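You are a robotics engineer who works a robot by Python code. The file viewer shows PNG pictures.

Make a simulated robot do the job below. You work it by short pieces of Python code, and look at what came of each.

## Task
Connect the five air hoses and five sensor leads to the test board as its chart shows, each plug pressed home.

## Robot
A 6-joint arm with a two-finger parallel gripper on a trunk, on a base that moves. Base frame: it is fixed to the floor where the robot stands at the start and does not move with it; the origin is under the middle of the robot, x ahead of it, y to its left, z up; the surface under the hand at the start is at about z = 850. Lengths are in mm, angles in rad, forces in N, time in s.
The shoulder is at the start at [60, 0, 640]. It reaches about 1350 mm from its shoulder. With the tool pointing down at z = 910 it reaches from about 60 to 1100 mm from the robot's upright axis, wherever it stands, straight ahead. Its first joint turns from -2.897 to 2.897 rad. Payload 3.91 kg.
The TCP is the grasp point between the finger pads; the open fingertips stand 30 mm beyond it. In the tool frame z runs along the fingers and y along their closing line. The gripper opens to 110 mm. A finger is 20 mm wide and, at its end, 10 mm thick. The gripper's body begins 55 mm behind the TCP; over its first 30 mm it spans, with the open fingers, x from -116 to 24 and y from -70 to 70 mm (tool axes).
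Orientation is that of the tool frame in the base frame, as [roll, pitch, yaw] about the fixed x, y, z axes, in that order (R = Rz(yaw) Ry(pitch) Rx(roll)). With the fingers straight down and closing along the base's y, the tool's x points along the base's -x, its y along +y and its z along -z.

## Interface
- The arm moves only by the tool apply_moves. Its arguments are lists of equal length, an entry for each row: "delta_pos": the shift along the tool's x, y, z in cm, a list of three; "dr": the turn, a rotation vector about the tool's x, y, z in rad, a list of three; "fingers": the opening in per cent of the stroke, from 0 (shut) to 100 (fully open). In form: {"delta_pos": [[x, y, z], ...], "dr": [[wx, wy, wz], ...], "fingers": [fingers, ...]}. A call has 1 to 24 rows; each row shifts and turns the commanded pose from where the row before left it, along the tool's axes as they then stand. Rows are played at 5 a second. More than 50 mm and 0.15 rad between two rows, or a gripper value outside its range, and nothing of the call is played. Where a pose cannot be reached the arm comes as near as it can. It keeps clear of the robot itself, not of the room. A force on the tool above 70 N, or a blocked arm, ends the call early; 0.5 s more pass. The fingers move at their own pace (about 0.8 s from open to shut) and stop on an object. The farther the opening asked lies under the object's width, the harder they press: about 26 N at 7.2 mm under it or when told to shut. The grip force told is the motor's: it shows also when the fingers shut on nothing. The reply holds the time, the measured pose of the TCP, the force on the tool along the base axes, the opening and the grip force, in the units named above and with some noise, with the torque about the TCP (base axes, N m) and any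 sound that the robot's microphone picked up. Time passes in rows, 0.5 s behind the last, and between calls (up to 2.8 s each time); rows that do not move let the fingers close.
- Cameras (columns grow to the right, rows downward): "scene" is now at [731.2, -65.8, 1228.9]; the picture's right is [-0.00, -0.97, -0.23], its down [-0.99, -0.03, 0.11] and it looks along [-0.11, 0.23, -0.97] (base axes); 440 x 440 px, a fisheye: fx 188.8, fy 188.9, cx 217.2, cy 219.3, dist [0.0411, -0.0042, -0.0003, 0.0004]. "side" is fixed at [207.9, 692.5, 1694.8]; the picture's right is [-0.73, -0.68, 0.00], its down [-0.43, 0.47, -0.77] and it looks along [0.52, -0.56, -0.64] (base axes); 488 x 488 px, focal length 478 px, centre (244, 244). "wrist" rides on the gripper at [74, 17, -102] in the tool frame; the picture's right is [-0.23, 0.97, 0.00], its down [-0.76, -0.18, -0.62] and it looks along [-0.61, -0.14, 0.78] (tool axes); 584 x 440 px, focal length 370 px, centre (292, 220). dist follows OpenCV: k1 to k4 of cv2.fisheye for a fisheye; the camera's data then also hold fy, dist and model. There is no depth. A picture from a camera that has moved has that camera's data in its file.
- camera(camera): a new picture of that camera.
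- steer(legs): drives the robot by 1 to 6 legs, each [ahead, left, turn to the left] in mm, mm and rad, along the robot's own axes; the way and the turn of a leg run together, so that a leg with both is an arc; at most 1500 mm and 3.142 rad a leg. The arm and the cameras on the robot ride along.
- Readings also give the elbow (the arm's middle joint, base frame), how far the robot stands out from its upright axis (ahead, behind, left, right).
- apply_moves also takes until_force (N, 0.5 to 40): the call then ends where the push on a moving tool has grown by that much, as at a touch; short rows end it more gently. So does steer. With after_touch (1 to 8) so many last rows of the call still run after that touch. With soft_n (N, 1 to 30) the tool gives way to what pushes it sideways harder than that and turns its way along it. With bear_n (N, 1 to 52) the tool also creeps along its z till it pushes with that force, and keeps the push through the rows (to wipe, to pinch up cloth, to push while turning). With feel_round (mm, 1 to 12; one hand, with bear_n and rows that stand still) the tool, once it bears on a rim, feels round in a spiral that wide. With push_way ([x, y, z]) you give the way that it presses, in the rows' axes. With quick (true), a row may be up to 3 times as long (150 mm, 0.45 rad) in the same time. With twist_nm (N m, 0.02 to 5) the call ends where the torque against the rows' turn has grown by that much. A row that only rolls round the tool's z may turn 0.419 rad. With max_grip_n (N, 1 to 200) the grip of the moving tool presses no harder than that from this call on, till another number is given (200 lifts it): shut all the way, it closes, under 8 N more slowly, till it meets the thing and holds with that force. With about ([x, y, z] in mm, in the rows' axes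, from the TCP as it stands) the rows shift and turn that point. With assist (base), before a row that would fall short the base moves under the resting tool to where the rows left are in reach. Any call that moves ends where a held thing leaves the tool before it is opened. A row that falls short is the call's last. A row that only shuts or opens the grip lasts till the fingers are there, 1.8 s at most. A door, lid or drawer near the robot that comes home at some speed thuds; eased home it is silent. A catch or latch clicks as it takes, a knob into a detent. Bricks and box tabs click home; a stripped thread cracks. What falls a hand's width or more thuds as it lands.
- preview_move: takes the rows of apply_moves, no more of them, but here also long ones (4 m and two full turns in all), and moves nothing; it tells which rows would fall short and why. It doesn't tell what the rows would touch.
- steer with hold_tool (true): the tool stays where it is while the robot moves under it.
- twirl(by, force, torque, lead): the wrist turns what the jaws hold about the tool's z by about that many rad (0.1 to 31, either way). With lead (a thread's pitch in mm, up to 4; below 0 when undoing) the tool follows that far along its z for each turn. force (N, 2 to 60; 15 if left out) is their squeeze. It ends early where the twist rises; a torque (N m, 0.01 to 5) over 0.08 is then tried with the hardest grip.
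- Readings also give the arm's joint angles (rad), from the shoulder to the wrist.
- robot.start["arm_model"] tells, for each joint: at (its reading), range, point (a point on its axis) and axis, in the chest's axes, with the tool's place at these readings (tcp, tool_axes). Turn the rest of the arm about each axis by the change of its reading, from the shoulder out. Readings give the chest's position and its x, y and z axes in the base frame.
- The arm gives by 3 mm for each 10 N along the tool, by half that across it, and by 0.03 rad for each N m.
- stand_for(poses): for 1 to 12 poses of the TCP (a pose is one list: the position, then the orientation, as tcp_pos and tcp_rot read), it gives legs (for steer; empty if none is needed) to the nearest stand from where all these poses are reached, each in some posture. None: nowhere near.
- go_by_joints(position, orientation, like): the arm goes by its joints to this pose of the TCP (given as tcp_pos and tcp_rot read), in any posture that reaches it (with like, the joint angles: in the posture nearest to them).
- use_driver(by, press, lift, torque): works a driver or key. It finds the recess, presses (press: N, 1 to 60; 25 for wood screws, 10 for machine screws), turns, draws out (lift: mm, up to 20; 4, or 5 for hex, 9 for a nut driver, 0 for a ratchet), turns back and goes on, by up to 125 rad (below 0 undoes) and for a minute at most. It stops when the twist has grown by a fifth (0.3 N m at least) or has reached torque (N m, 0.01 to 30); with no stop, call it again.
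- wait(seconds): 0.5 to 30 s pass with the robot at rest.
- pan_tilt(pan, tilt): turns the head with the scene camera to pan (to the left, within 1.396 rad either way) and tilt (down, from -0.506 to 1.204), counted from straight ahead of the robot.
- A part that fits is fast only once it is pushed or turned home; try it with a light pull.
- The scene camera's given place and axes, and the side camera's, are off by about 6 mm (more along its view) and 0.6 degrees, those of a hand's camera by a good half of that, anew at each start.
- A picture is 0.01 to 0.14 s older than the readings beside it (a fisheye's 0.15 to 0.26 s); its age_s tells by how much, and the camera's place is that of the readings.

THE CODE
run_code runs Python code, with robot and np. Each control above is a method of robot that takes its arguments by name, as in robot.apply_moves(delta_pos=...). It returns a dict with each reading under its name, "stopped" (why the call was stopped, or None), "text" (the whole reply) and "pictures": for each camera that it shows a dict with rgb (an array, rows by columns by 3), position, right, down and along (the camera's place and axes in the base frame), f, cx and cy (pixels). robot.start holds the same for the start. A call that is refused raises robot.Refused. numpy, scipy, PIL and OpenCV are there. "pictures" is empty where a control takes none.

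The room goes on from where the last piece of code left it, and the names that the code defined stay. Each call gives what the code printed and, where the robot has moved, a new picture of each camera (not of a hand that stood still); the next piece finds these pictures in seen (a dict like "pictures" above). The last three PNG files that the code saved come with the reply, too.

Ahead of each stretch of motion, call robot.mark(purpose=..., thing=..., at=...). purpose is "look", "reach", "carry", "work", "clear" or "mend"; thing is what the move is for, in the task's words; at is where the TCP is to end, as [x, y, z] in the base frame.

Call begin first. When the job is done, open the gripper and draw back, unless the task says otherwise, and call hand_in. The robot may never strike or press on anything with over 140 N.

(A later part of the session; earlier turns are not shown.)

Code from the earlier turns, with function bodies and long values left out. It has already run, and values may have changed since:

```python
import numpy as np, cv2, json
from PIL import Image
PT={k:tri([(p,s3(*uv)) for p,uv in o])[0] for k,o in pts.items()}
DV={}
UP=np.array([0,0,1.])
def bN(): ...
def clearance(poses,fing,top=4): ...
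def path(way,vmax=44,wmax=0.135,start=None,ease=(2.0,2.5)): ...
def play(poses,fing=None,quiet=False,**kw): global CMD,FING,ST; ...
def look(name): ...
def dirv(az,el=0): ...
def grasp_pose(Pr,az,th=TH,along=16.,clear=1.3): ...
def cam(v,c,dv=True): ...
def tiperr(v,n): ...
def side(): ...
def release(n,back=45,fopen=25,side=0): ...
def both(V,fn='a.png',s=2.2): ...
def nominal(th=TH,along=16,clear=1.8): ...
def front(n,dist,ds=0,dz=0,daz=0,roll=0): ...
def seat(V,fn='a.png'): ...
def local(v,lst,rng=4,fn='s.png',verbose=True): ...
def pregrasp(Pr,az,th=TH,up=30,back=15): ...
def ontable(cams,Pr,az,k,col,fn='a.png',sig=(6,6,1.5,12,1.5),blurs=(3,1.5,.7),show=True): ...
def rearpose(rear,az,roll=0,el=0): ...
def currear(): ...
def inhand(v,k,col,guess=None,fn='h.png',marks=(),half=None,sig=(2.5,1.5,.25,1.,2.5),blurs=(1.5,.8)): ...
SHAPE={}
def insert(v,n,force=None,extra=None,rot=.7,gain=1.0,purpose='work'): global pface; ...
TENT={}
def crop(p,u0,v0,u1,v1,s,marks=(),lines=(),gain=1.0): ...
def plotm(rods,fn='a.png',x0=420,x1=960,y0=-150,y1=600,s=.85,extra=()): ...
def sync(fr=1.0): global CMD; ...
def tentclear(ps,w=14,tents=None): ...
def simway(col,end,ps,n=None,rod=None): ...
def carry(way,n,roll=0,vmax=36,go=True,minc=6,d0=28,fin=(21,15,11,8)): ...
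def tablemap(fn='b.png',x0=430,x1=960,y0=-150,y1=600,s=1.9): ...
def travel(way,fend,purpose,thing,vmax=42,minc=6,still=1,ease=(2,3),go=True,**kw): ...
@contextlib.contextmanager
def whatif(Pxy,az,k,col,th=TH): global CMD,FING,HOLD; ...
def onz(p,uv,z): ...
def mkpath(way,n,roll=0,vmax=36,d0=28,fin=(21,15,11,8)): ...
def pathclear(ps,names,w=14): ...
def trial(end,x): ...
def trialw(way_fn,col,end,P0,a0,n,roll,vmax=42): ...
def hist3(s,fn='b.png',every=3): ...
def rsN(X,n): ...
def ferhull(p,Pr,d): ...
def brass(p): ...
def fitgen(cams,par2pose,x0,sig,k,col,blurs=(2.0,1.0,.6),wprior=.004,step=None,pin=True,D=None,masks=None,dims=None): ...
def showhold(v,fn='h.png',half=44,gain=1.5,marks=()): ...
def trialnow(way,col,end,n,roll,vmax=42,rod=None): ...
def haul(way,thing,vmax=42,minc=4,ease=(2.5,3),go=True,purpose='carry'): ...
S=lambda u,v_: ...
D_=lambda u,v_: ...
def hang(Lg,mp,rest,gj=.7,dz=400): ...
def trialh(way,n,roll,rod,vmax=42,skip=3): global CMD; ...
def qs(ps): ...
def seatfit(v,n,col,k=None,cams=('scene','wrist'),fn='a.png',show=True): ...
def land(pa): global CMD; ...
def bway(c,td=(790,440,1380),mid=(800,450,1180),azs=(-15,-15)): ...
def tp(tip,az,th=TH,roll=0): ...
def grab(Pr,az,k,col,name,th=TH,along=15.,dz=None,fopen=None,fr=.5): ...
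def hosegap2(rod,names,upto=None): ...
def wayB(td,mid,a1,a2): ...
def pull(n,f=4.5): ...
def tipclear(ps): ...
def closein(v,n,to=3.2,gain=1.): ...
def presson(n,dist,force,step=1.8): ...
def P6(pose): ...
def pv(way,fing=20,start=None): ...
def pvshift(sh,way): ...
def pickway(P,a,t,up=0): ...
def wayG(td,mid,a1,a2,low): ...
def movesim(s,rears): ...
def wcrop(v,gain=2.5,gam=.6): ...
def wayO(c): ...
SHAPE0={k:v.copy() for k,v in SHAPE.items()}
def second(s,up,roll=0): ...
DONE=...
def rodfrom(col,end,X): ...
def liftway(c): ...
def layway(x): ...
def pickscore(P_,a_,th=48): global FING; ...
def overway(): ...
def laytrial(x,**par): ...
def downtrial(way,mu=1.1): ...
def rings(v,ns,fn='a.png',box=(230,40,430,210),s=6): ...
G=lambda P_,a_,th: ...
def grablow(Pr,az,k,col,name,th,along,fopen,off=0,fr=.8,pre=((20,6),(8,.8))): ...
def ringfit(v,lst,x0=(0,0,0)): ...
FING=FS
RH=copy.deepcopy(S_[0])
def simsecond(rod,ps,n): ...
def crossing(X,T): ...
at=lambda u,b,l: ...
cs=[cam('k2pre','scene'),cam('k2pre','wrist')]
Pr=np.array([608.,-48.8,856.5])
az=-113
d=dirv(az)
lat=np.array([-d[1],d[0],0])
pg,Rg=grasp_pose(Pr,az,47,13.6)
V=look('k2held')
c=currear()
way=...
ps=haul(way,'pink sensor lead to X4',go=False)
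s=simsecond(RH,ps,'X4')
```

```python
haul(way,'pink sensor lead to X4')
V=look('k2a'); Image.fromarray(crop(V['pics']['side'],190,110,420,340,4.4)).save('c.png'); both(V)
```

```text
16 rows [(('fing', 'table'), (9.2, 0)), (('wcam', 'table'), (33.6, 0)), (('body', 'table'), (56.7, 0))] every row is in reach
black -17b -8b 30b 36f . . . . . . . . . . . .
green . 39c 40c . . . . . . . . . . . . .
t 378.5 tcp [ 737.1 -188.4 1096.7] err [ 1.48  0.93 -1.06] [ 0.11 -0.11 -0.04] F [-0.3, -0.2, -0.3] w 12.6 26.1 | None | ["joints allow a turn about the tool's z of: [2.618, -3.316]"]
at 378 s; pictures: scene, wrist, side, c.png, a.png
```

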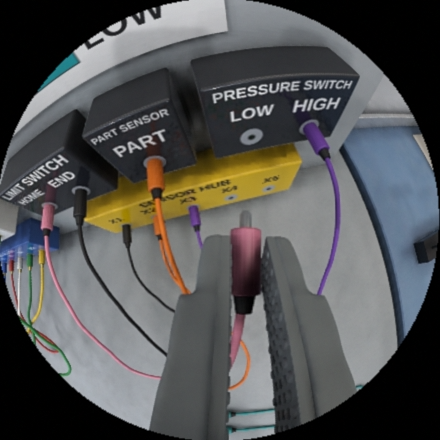

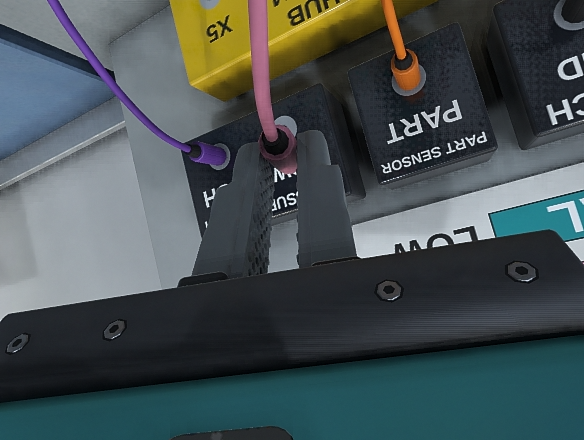

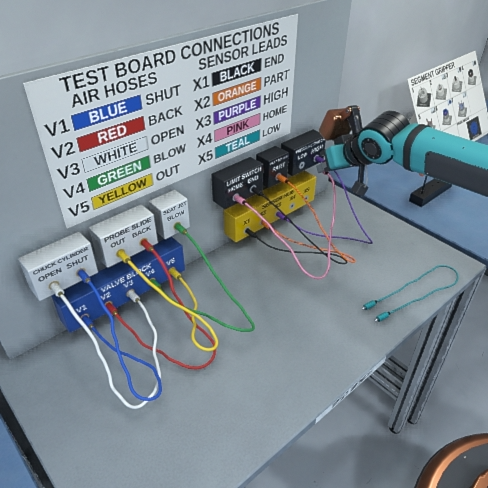

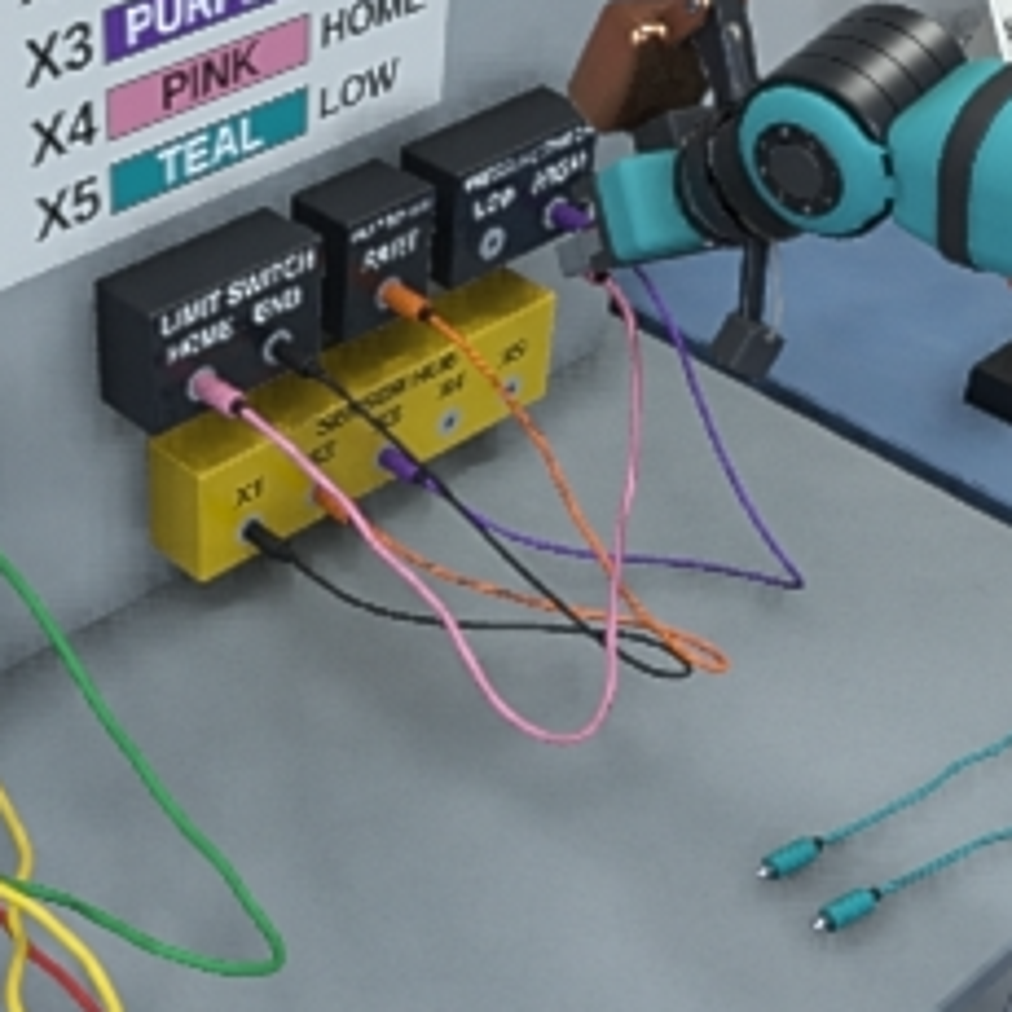

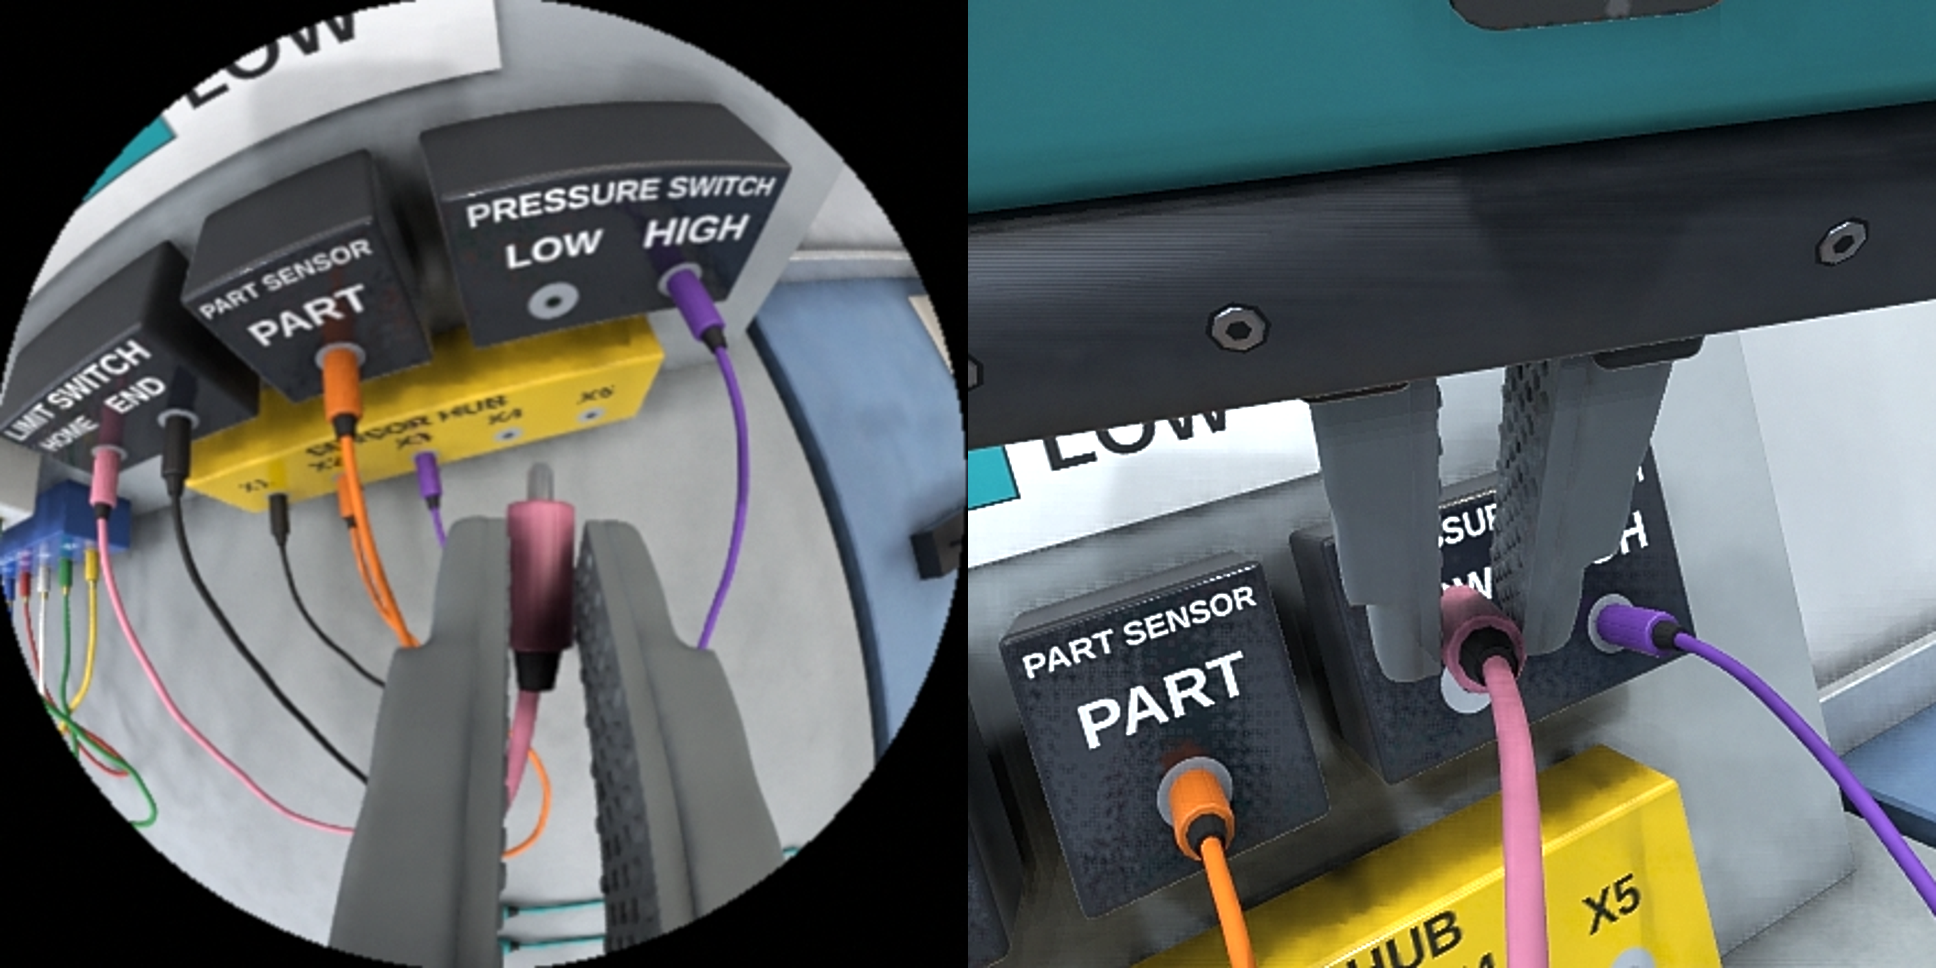

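```python
way=[rearpose([750,-201,985],-9,8),front('X4',48,0,8,0,8)]
carry(way,'X4',8,vmax=32)
V=look('x4a'); both(V)
DV['x4a']=np.r_[-1.,0,0,0,0,0]
local('x4a',[('scene','X4'),('scene','X5'),('wrist','X5')],rng=6)
print(inhand('x4a','sen','pink',marks=[PT['X4']],half=40,sig=(1.5,1,.25,1,1.5))); print(tiperr('x4a','X4'))
```

```text
12 rows [(('fing', 'hub'), (21.7, 11)), (('head', 'upX'), (24.0, 11)), (('head', 'HIGH'), (29.5, 10))] every row is in reach
orange . . 35f 37f 36b 11b -1b -1b -1b -1b -1b -1b
purple . . . . . 24b 1b -0b -1b -2b -2b -2b
t 381.2 tcp [ 801.6 -211.6  932.1] err [-0.06 -1.44 -0.14] [ 0.16 -0.06  0.06] F [-0.5, -0.1, -0.7] w 12.6 26.1 | None | ["joints allow a turn about the tool's z of: [3.316, -2.618]"]
local x4a [('s', 'X4'), ('s', 'X5'), ('w', 'X5')] dv [-0.98  1.1  -0.79] [-0.01  0.01  0.02] dh [-0.19 -0.14 -0.12] res px [0.1, 0.2, -0.0, -0.1, 0.1, 0.0]
change fwd,up,side,yaw,pitch [-0.87  0.15  0.14  0.09  0.46] score 2.63
hold rear [13.02  0.13 19.38] tilt 46.7 yaw 0.1
(array([ 806.33, -207.85,  908.82]), array([-7.3,  0.3]))
[-9.85 -0.52 -0.55]
at 382 s; pictures: scene, wrist, side, a.png, s.png, h.png
```

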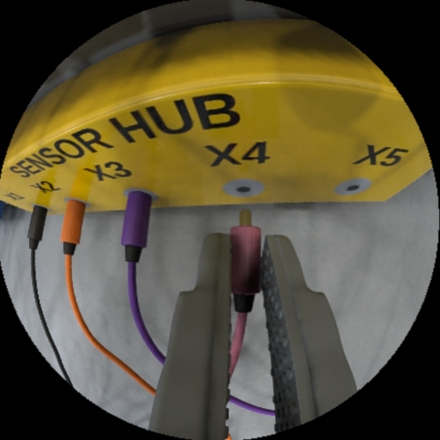

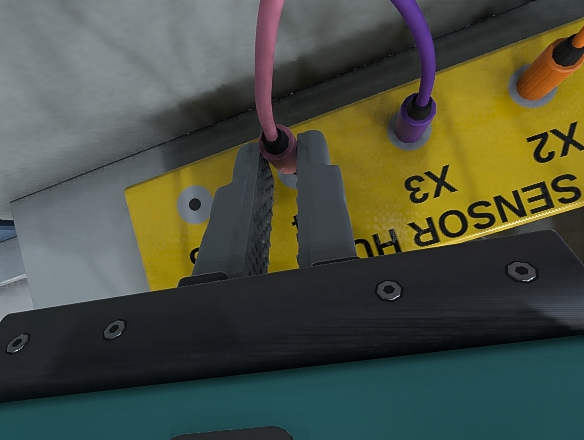

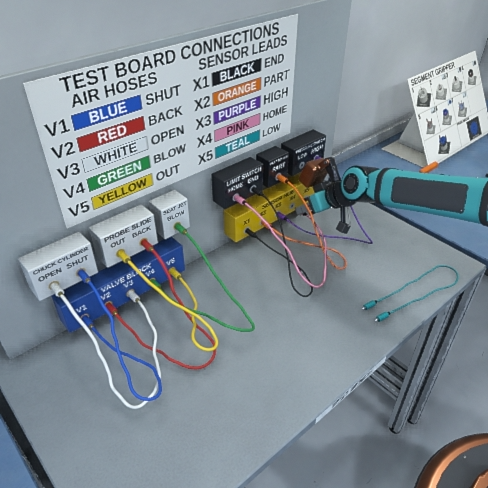

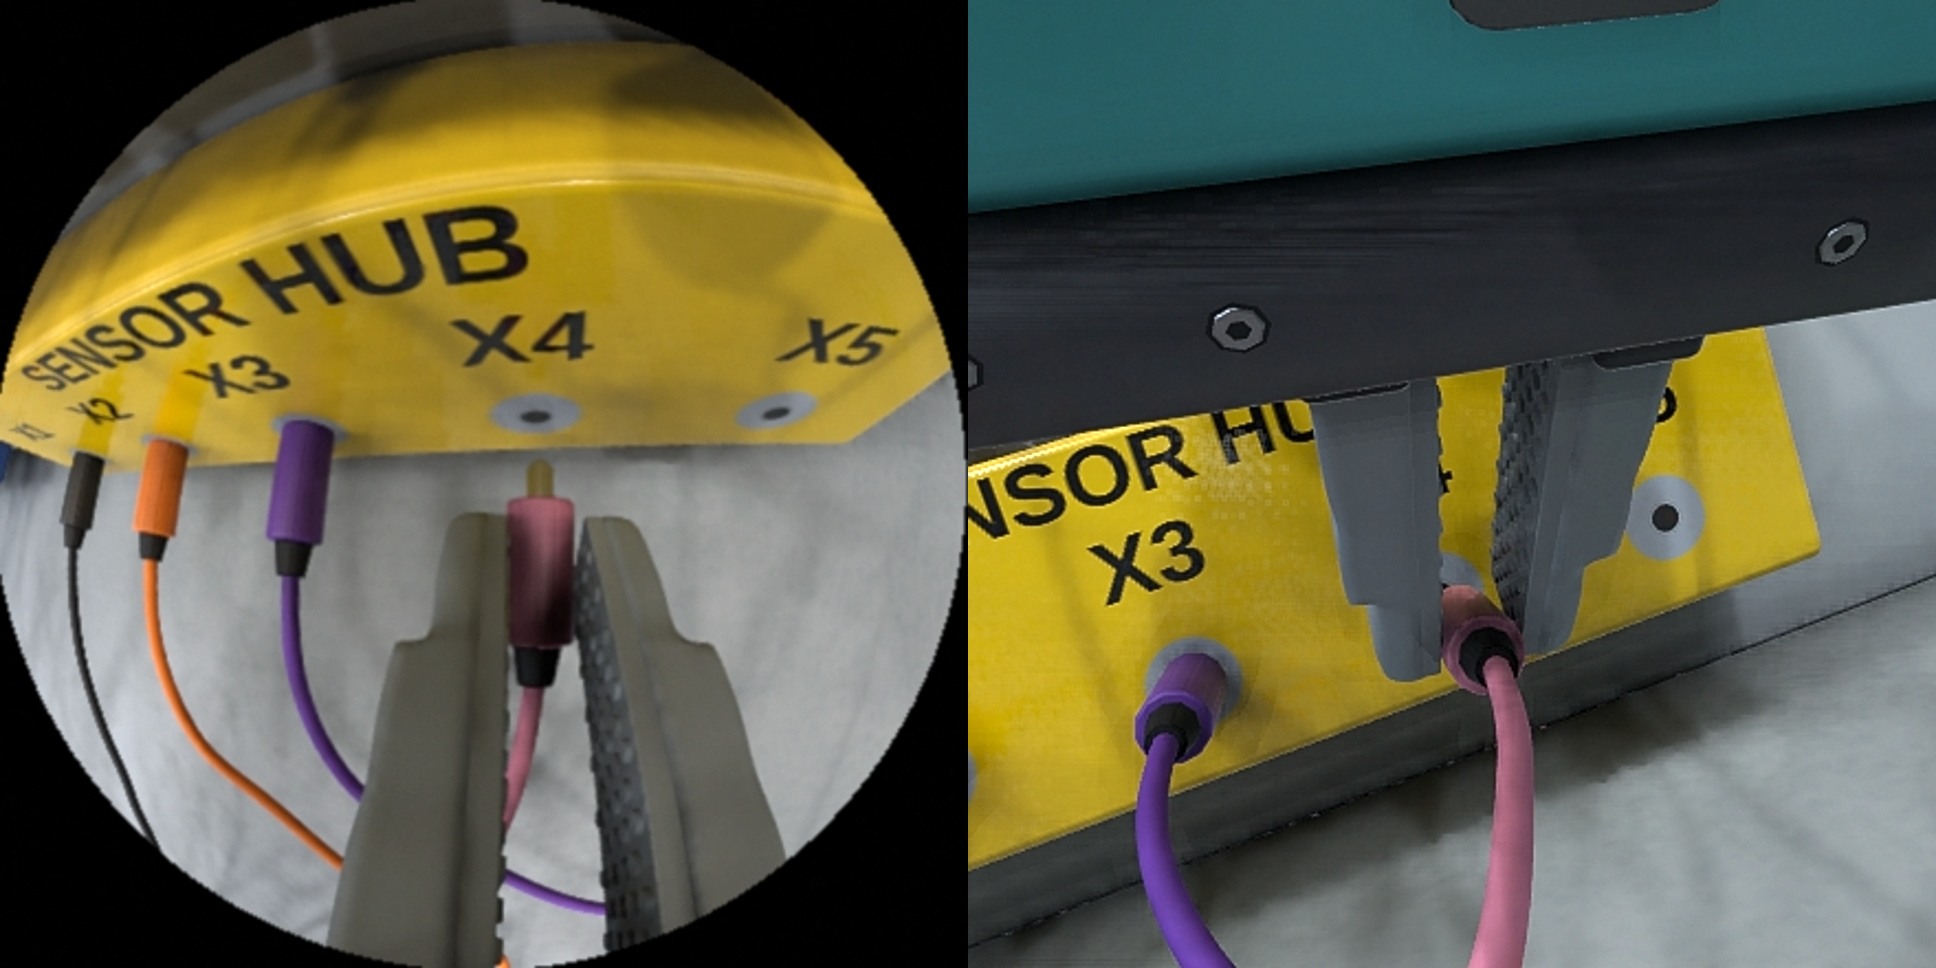

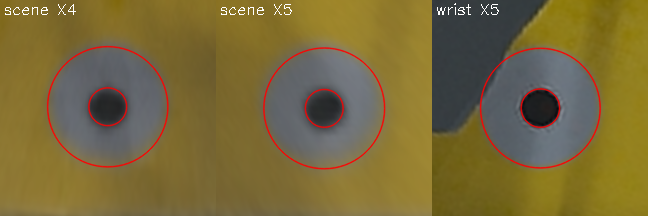

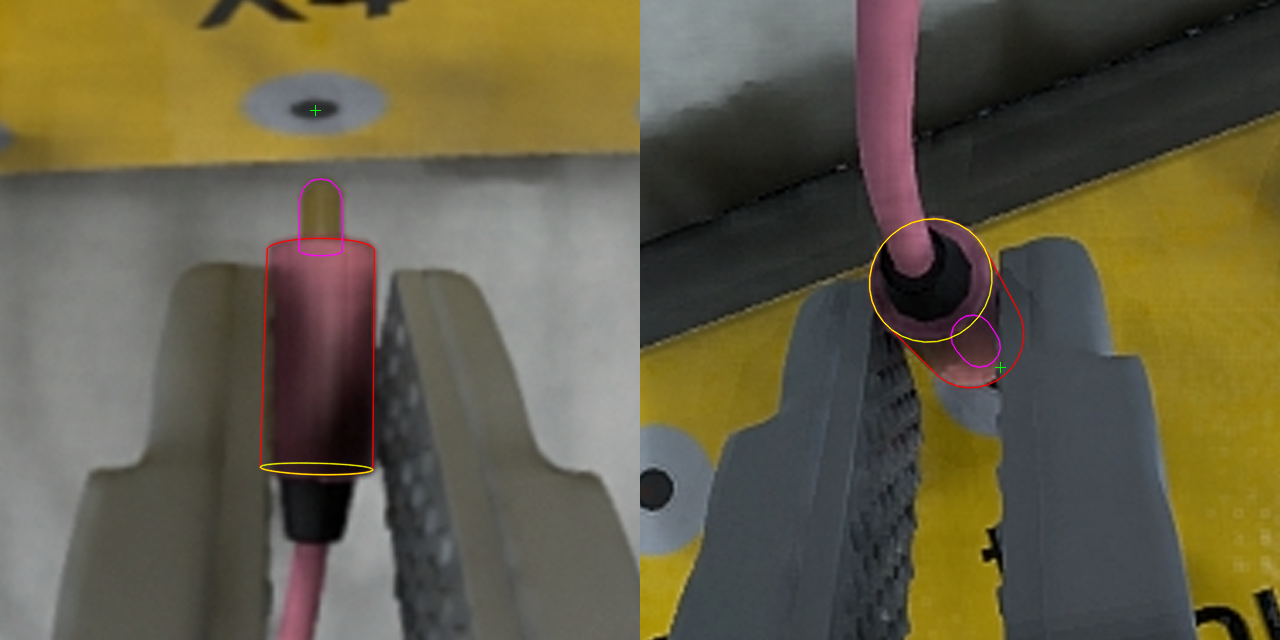

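```python
print(clearance([front('X4',-9.5,roll=8)],12,3))
r,dep=insert('x4a','X4',gain=.9)
if 'snap' in r['text']: pull('X4')
V=look('x4b'); seat(V); tablemap('b.png',380,960,-450,420,1.5); Image.fromarray(crop(V['pics']['side'],190,110,420,340,4.4)).save('c.png')
```

```text
[(('fing', 'hub'), (3.5, 0)), (('head', 'upX'), (4.5, 0)), (('head', 'HIGH'), (28.6, 0))]
err [-9.85 -0.47 -0.49] turn [0.03 0.24 0.65] 10 rows
t 384.2 tcp [ 820.3 -211.7  932.4] err [-6.62  2.72 -0.37] [0.08 0.14 0.09] F [-1.5, 0.8, 1.0] w 12.6 25.6 | stopped in row 10: the force on the tool changed by as much as was asked; the commanded pose now lies on the row's line, as far along as the tool got | ["joints allow a turn about the tool's z of: [3.316, -2.618]", 'heard: snap', "stopped in row 10: the force on the tool changed by as much as was asked; the commanded pose now lies on the row's line, as far along as the tool got"]
depth [ 8.62  1.97 -0.37] of 9.5
t 385.6 tcp [ 820.2 -211.7  932.4] err [ 6.26 -0.71  0.  ] [-0.04  0.01 -0.04] F [0.7, 0.6, -1.8] w 12.6 25.8 | stopped in row 5: the force on the tool changed by as much as was asked; the commanded pose now lies on the row's line, as far along as the tool got | ["joints allow a turn about the tool's z of: [3.316, -2.618]", "stopped in row 5: the force on the tool changed by as much as was asked; the commanded pose now lies on the row's line, as far along as the tool got"]
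pull: moved [-0.1  -0.01  0.  ] force along n -1.6 -> 0.6
at 386 s; pictures: scene, wrist, side, a.png, b.png, c.png
```

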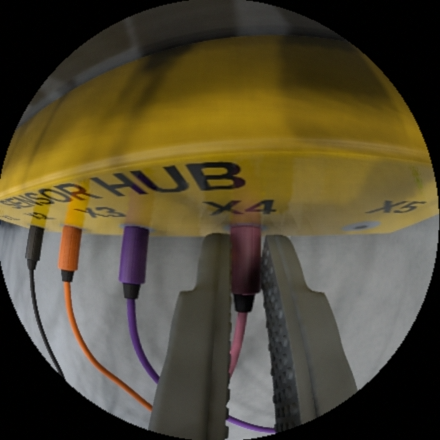

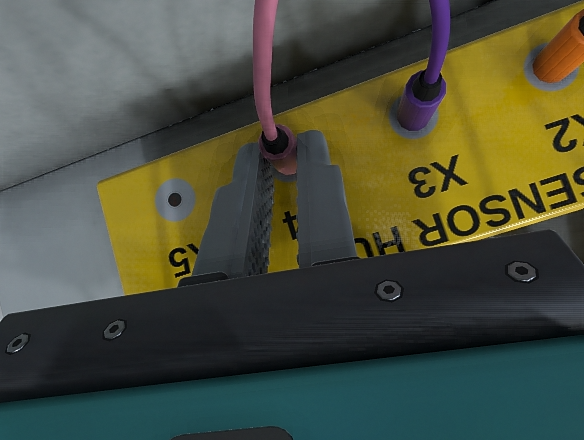

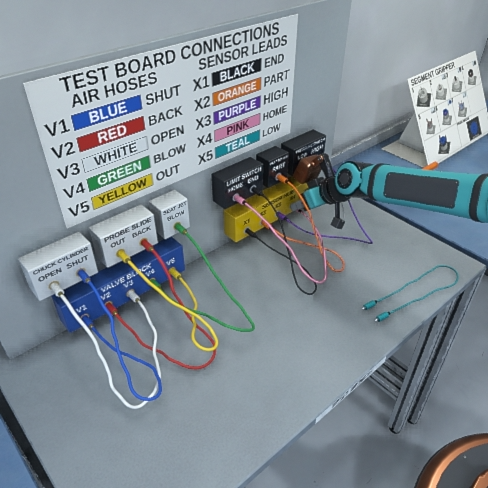

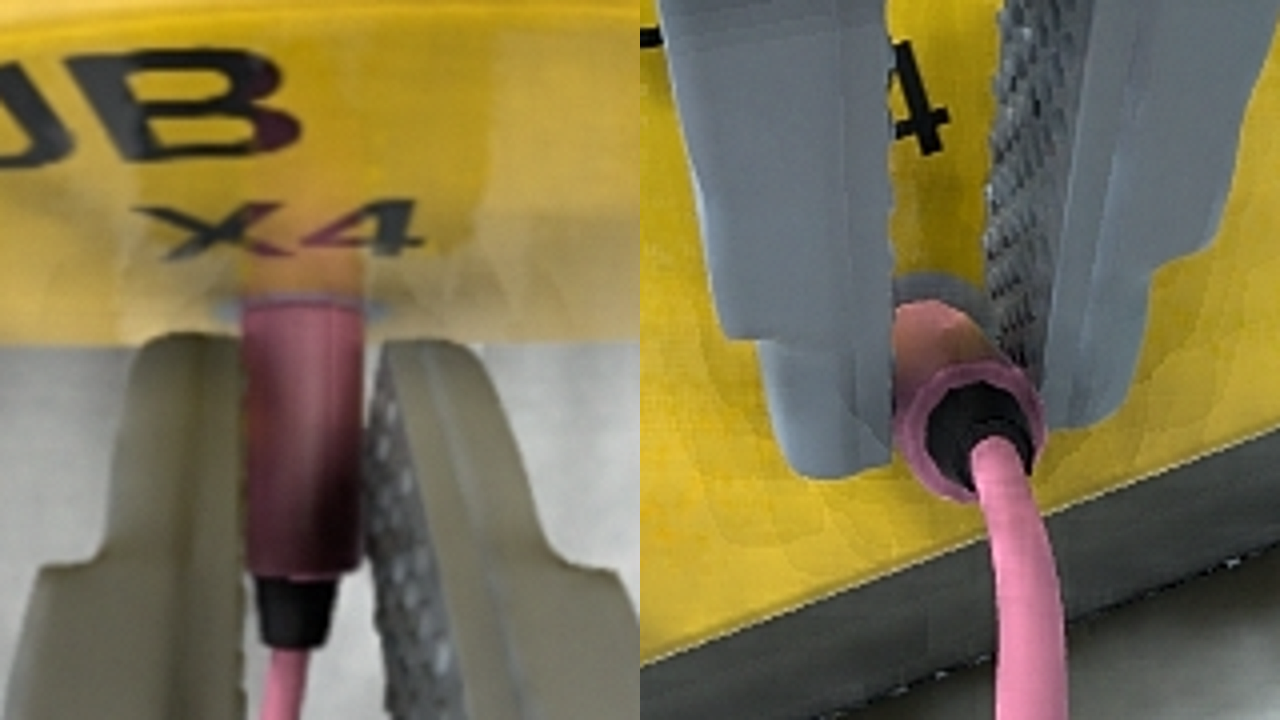

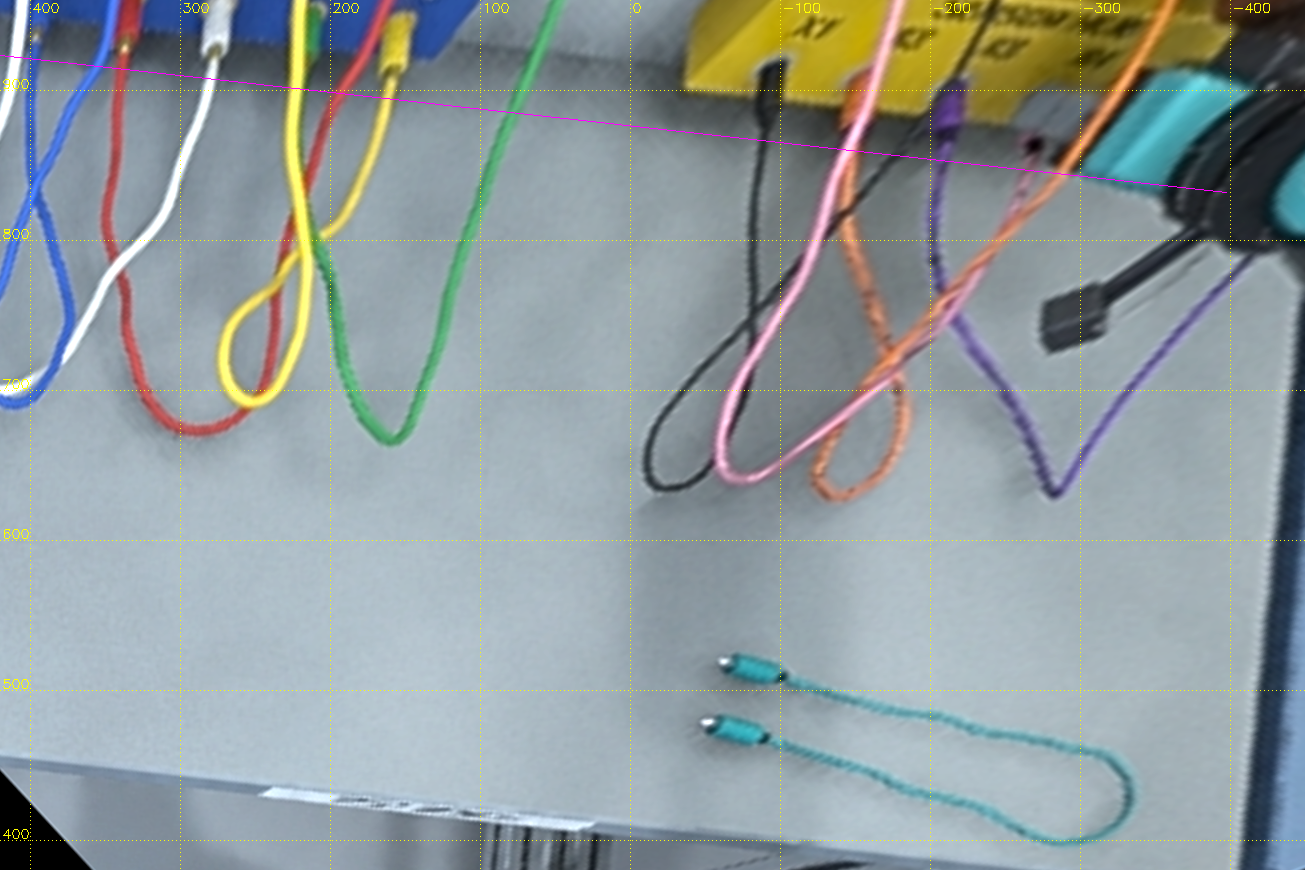

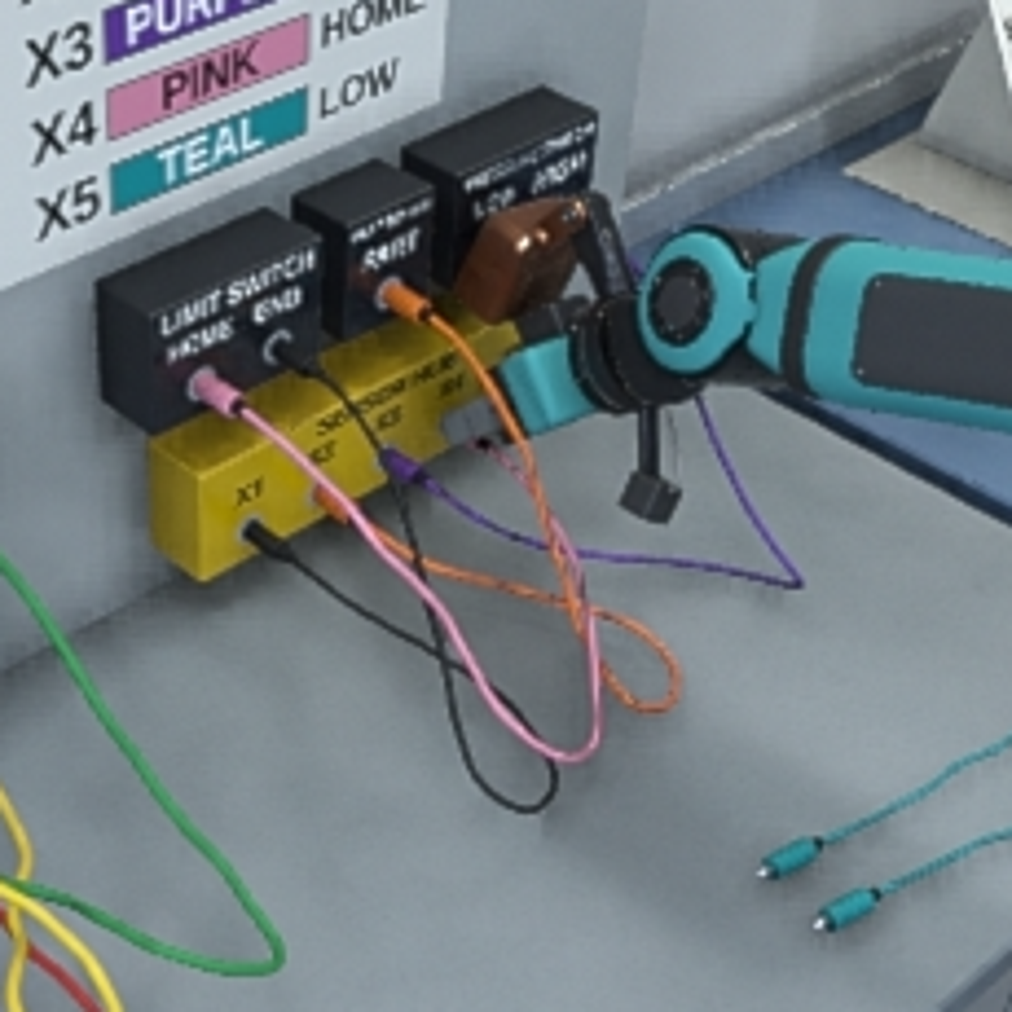

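```python
if 'X4' not in DONE: DONE.append('X4')
sd0=side(); cs=[sd0]
def approx(col,pix,zs):
    return np.array([onz(sd0,(190+u/4.4,110+v/4.4),z) for (u,v),z in zip(pix,zs)])
TENT['pink']=approx('pink',[(235,403),(350,520),(430,600),(480,690),(560,757),(598,690),(582,590),(545,500),(485,443)],[1030,1008,975,945,915,915,915,910,910])
TENT['orange']=approx('orange',[(340,515),(420,565),(520,592),(610,610),(678,680),(645,712),(600,670),(555,540),(500,400),(425,313)],[910,900,888,878,872,885,915,965,1010,1030])
TENT['purple']=approx('purple',[(422,478),(480,520),(560,548),(680,562),(800,583),(750,510),(702,400),(660,300)],[910,902,885,868,865,910,965,1005]); TENT['purple']=np.r_[TENT['purple'],[PT['HIGH']-55*bN()-[0,0,4],PT['HIGH']-27*bN()]]
for k in ('pink','orange','purple'): print(k,TENT[k].round(0).tolist())
SHAPE['teal']=SHAPE0['teal']+[-2,7,0]
ways={
 'in1':(-17,lambda c:[rearpose(c+[3,-5,14],75),rearpose([560,-170,950],45),rearpose([690,-240,1020],5,-10),rearpose([735,-248,965],-6,-17),front('X5',48,4,8,0,-17)]),
 'in2':(-17,lambda c:[rearpose(c+[3,-5,14],75),rearpose([570,-220,960],60),rearpose([700,-260,1030],25,-5),rearpose([738,-250,965],0,-15),front('X5',48,4,8,0,-17)]),
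 'out':(58,lambda c:[rearpose(c+[3,-5,14],75),rearpose([560,-240,920],60,10),rearpose([670,-350,935],30,40),rearpose([745,-315,925],8,56),front('X5',48,-14,3,4,58)])}
S_=[]
for e,P_,a_ in ((0,(510,-95),77),(1,(469,-83),74)):
    with whatif(P_,a_,'sen','teal',48):
        for k,(ro,w) in ways.items():
            ps=mkpath(w(currear()),'X5',ro,vmax=42); print(e,k,len(ps),clearance(ps+[front('X5',-9.5,roll=ro)],12,4)); tentclear(ps); s=simway('teal',e,ps,'X5'); S_.append(s)
plotm(S_,'c.png',x0=370,x1=930,y0=-480,y1=250)
```

```text
pink [[848.0, -8.0, 1030.0], [753.0, 6.0, 1008.0], [705.0, -3.0, 975.0], [662.0, 7.0, 945.0], [619.0, -8.0, 915.0], [634.0, -64.0, 915.0], [689.0, -127.0, 915.0], [759.0, -187.0, 910.0], [821.0, -209.0, 910.0]]
orange [[840.0, -92.0, 910.0], [782.0, -97.0, 900.0], [732.0, -130.0, 888.0], [690.0, -163.0, 878.0], [629.0, -144.0, 872.0], [621.0, -96.0, 885.0], [642.0, -78.0, 915.0], [694.0, -100.0, 965.0], [761.0, -132.0, 1010.0], [829.0, -149.0, 1030.0]]
purple [[827.0, -154.0, 910.0], [781.0, -154.0, 902.0], [741.0, -183.0, 885.0], [690.0, -240.0, 868.0], [627.0, -276.0, 865.0], [662.0, -263.0, 910.0], [709.0, -269.0, 965.0], [758.0, -288.0, 1005.0], [789.0, -288.0, 1026.0], [817.0, -292.0, 1030.0]]
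0 in1 19 [(('fing', 'hub'), (5.3, 19)), (('head', 'upX'), (8.1, 19)), (('fing', 'table'), (16.5, 0)), (('fing', 'X4'), (21.9, 19))]
orange . . . . . . . . . . . . 38b 36b 34b 32b 30b 29b 28b
purple . . . . . . . . . . 37p 7f 7f 6b -11b -14b -16b -18b -20b
pink . . . . . . . . . . . . . 27b 18b 16b 15b 15b 15b
0 in2 20 [(('fing', 'hub'), (5.3, 20)), (('head', 'upX'), (8.1, 20)), (('fing', 'table'), (16.1, 0)), (('fing', 'X4'), (21.9, 20))]
orange . . . . . . . . . . . . . . 35b 34b 32b 30b 29b 28b
purple . . . . . . . . . . 29f 14f 4f 5f 6b -11b -14b -16b -18b -20b
pink . . . . . . . . . . . . . . 27b 18b 16b 15b 15b 15b
0 out 21 [(('fing', 'hub'), (5.3, 21)), (('fing', 'table'), (16.1, 0)), (('head', 'upX'), (16.8, 21)), (('body', 'table'), (22.2, 21))]
purple . . . . . . 34p 32p . . . . . . . 13b -6b -10b -12b -14b -15b
1 in1 20 [(('fing', 'hub'), (5.3, 20)), (('head', 'upX'), (8.1, 20)), (('fing', 'table'), (15.8, 0)), (('fing', 'X4'), (21.9, 20))]
orange . . . . . . . . . . . . . 37b 35b 34b 32b 30b 29b 28b
purple . . . . . . . . . . . 34f 5f 7f 5b -11b -14b -16b -18b -20b
pink . . . . . . . . . . . . . . 27b 18b 16b 15b 15b 15b
1 in2 21 [(('fing', 'hub'), (5.3, 21)), (('head', 'upX'), (8.1, 21)), (('fing', 'table'), (15.8, 0)), (('fing', 'X4'), (21.9, 21))]
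orange . . . . . . . . . . . . . . . 35b 34b 32b 30b 29b 28b
purple . . . . . . . . . . 40f 28f 13f 4f 5f 5b -11b -14b -16b -18b -20b
pink . . . . . . . . . . . . . . . 27b 18b 16b 15b 15b 15b
1 out 22 [(('fing', 'hub'), (5.3, 22)), (('fing', 'table'), (15.8, 0)), (('head', 'upX'), (16.8, 22)), (('body', 'table'), (22.2, 22))]
purple . . . . . . . 29p 31p . . . . . . . 13b -6b -10b -12b -14b -15b
0 teal loose [473.95 -84.96 853.41] 109
1 teal loose [477.47 -88.84 853.41] 108
2 teal loose [ 466.5  -100.97  853.41] 114
3 teal loose [519.76 -95.55 853.66] 100
4 teal loose [ 517.35 -105.96  853.65] 99
5 teal loose [ 498.59 -132.65  853.46] 96
at 386 s; pictures: c.png
```

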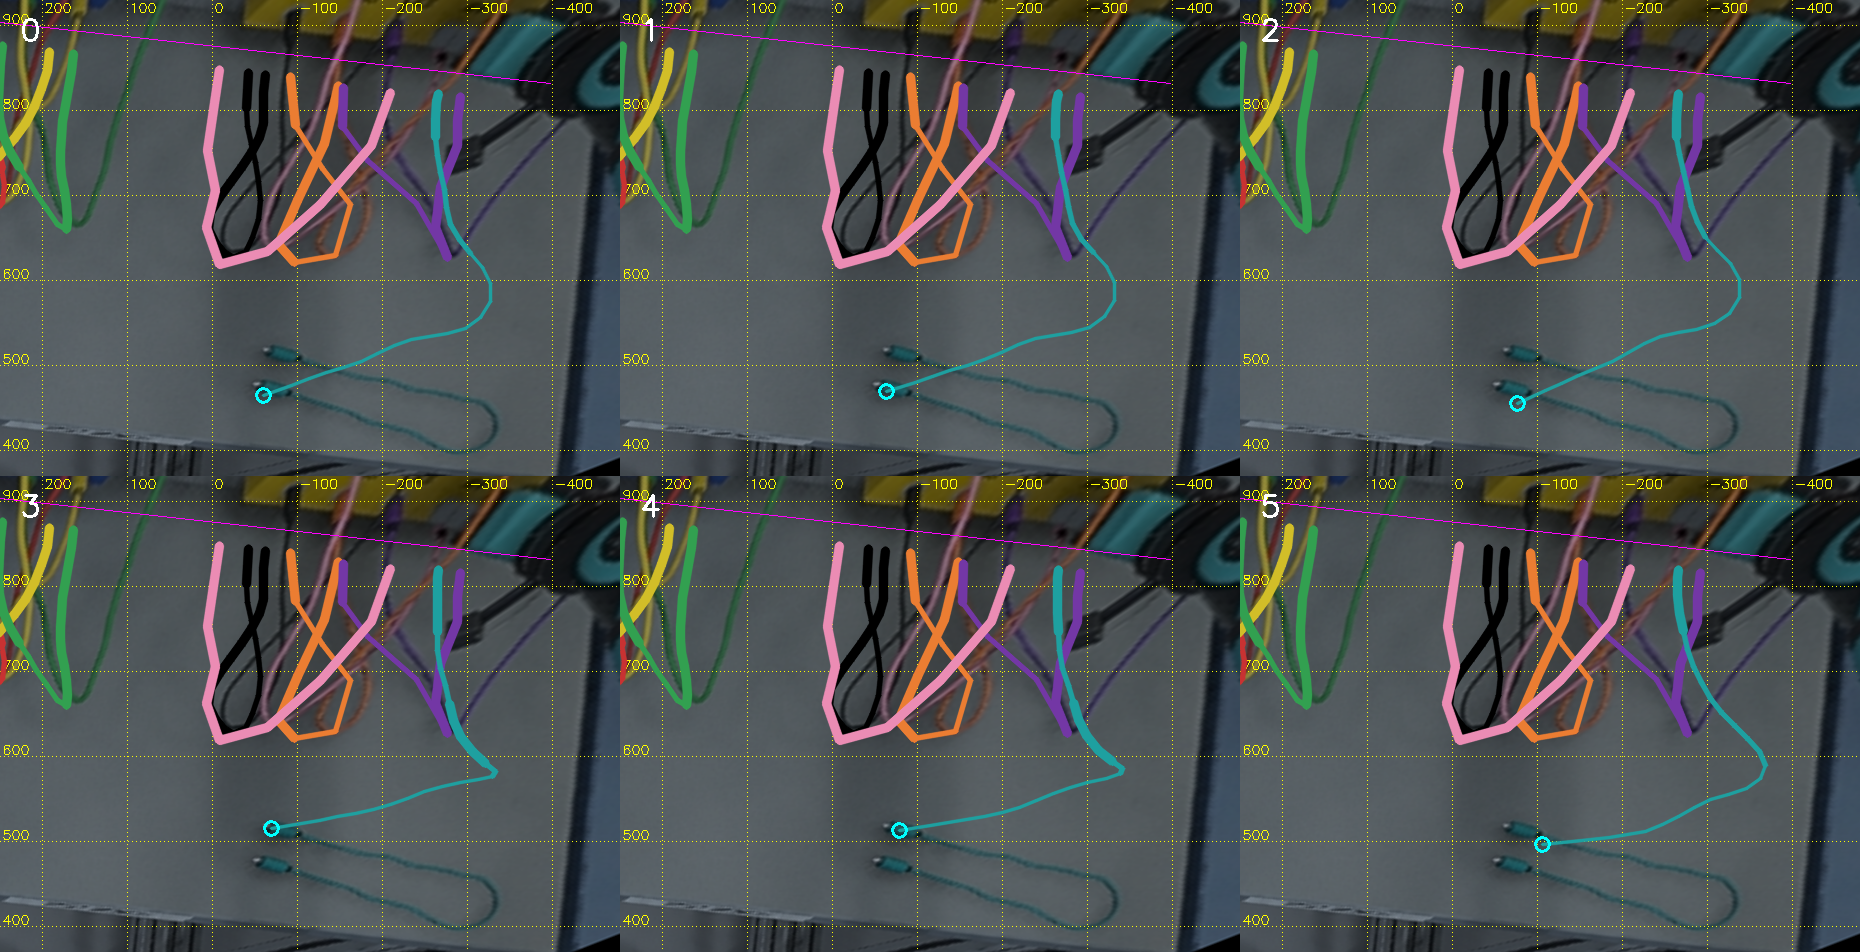

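```python
release('X4',fopen=22)
pre=pregrasp((510,-95),77,49,up=28,back=10)
way=[tp((735,-208,1010),-2,47,5),tp((620,-190,1010),35,48),tp((520,-112,935),72,49),pre]
travel(way,24,'reach','teal sensor lead plug',still=2)
V=look('t1pre'); both(V); cs=[cam('t1pre','scene'),cam('t1pre','wrist')]; Pr,az=ontable(cs,(510,-95),77,'sen','teal','b.png')
```

```text
t 387.6 tcp [ 781.5 -212.4  962.5] err [ 0.29 -0.81 -0.46] [ 0.04 -0.31  0.01] F [-0.2, 0.5, -0.3] w 24.6 0.0 | None | ["joints allow a turn about the tool's z of: [3.316, -2.618]"]
15 rows [(('fing', 'table'), (29.3, 14)), (('head', 'HIGH'), (38.8, 0)), (('fing', 'X4'), (44.0, 0))] every row is in reach
orange 26b . . . . . . . . . . . . . .
purple 20b . . . . . . . . . . . . . .
pink 40f . . . . . . . . . . . . . .
t 391.0 tcp [ 507.5 -112.2  905.9] err [ 1.24 -0.99 -0.63] [ 0.07 -0.15 -0.17] F [0.0, 0.2, 0.0] w 25.7 0.1 | None | ['mean force: [-0.19, 0.05, -0.68]', "joints allow a turn about the tool's z of: [4.887, -0.873]"]
teal rear [512.16 -92.34 855.88] mid z 855.91 az,el [74.55  0.12] score 3.91
at 391 s; pictures: scene, wrist, side, a.png, b.png
```

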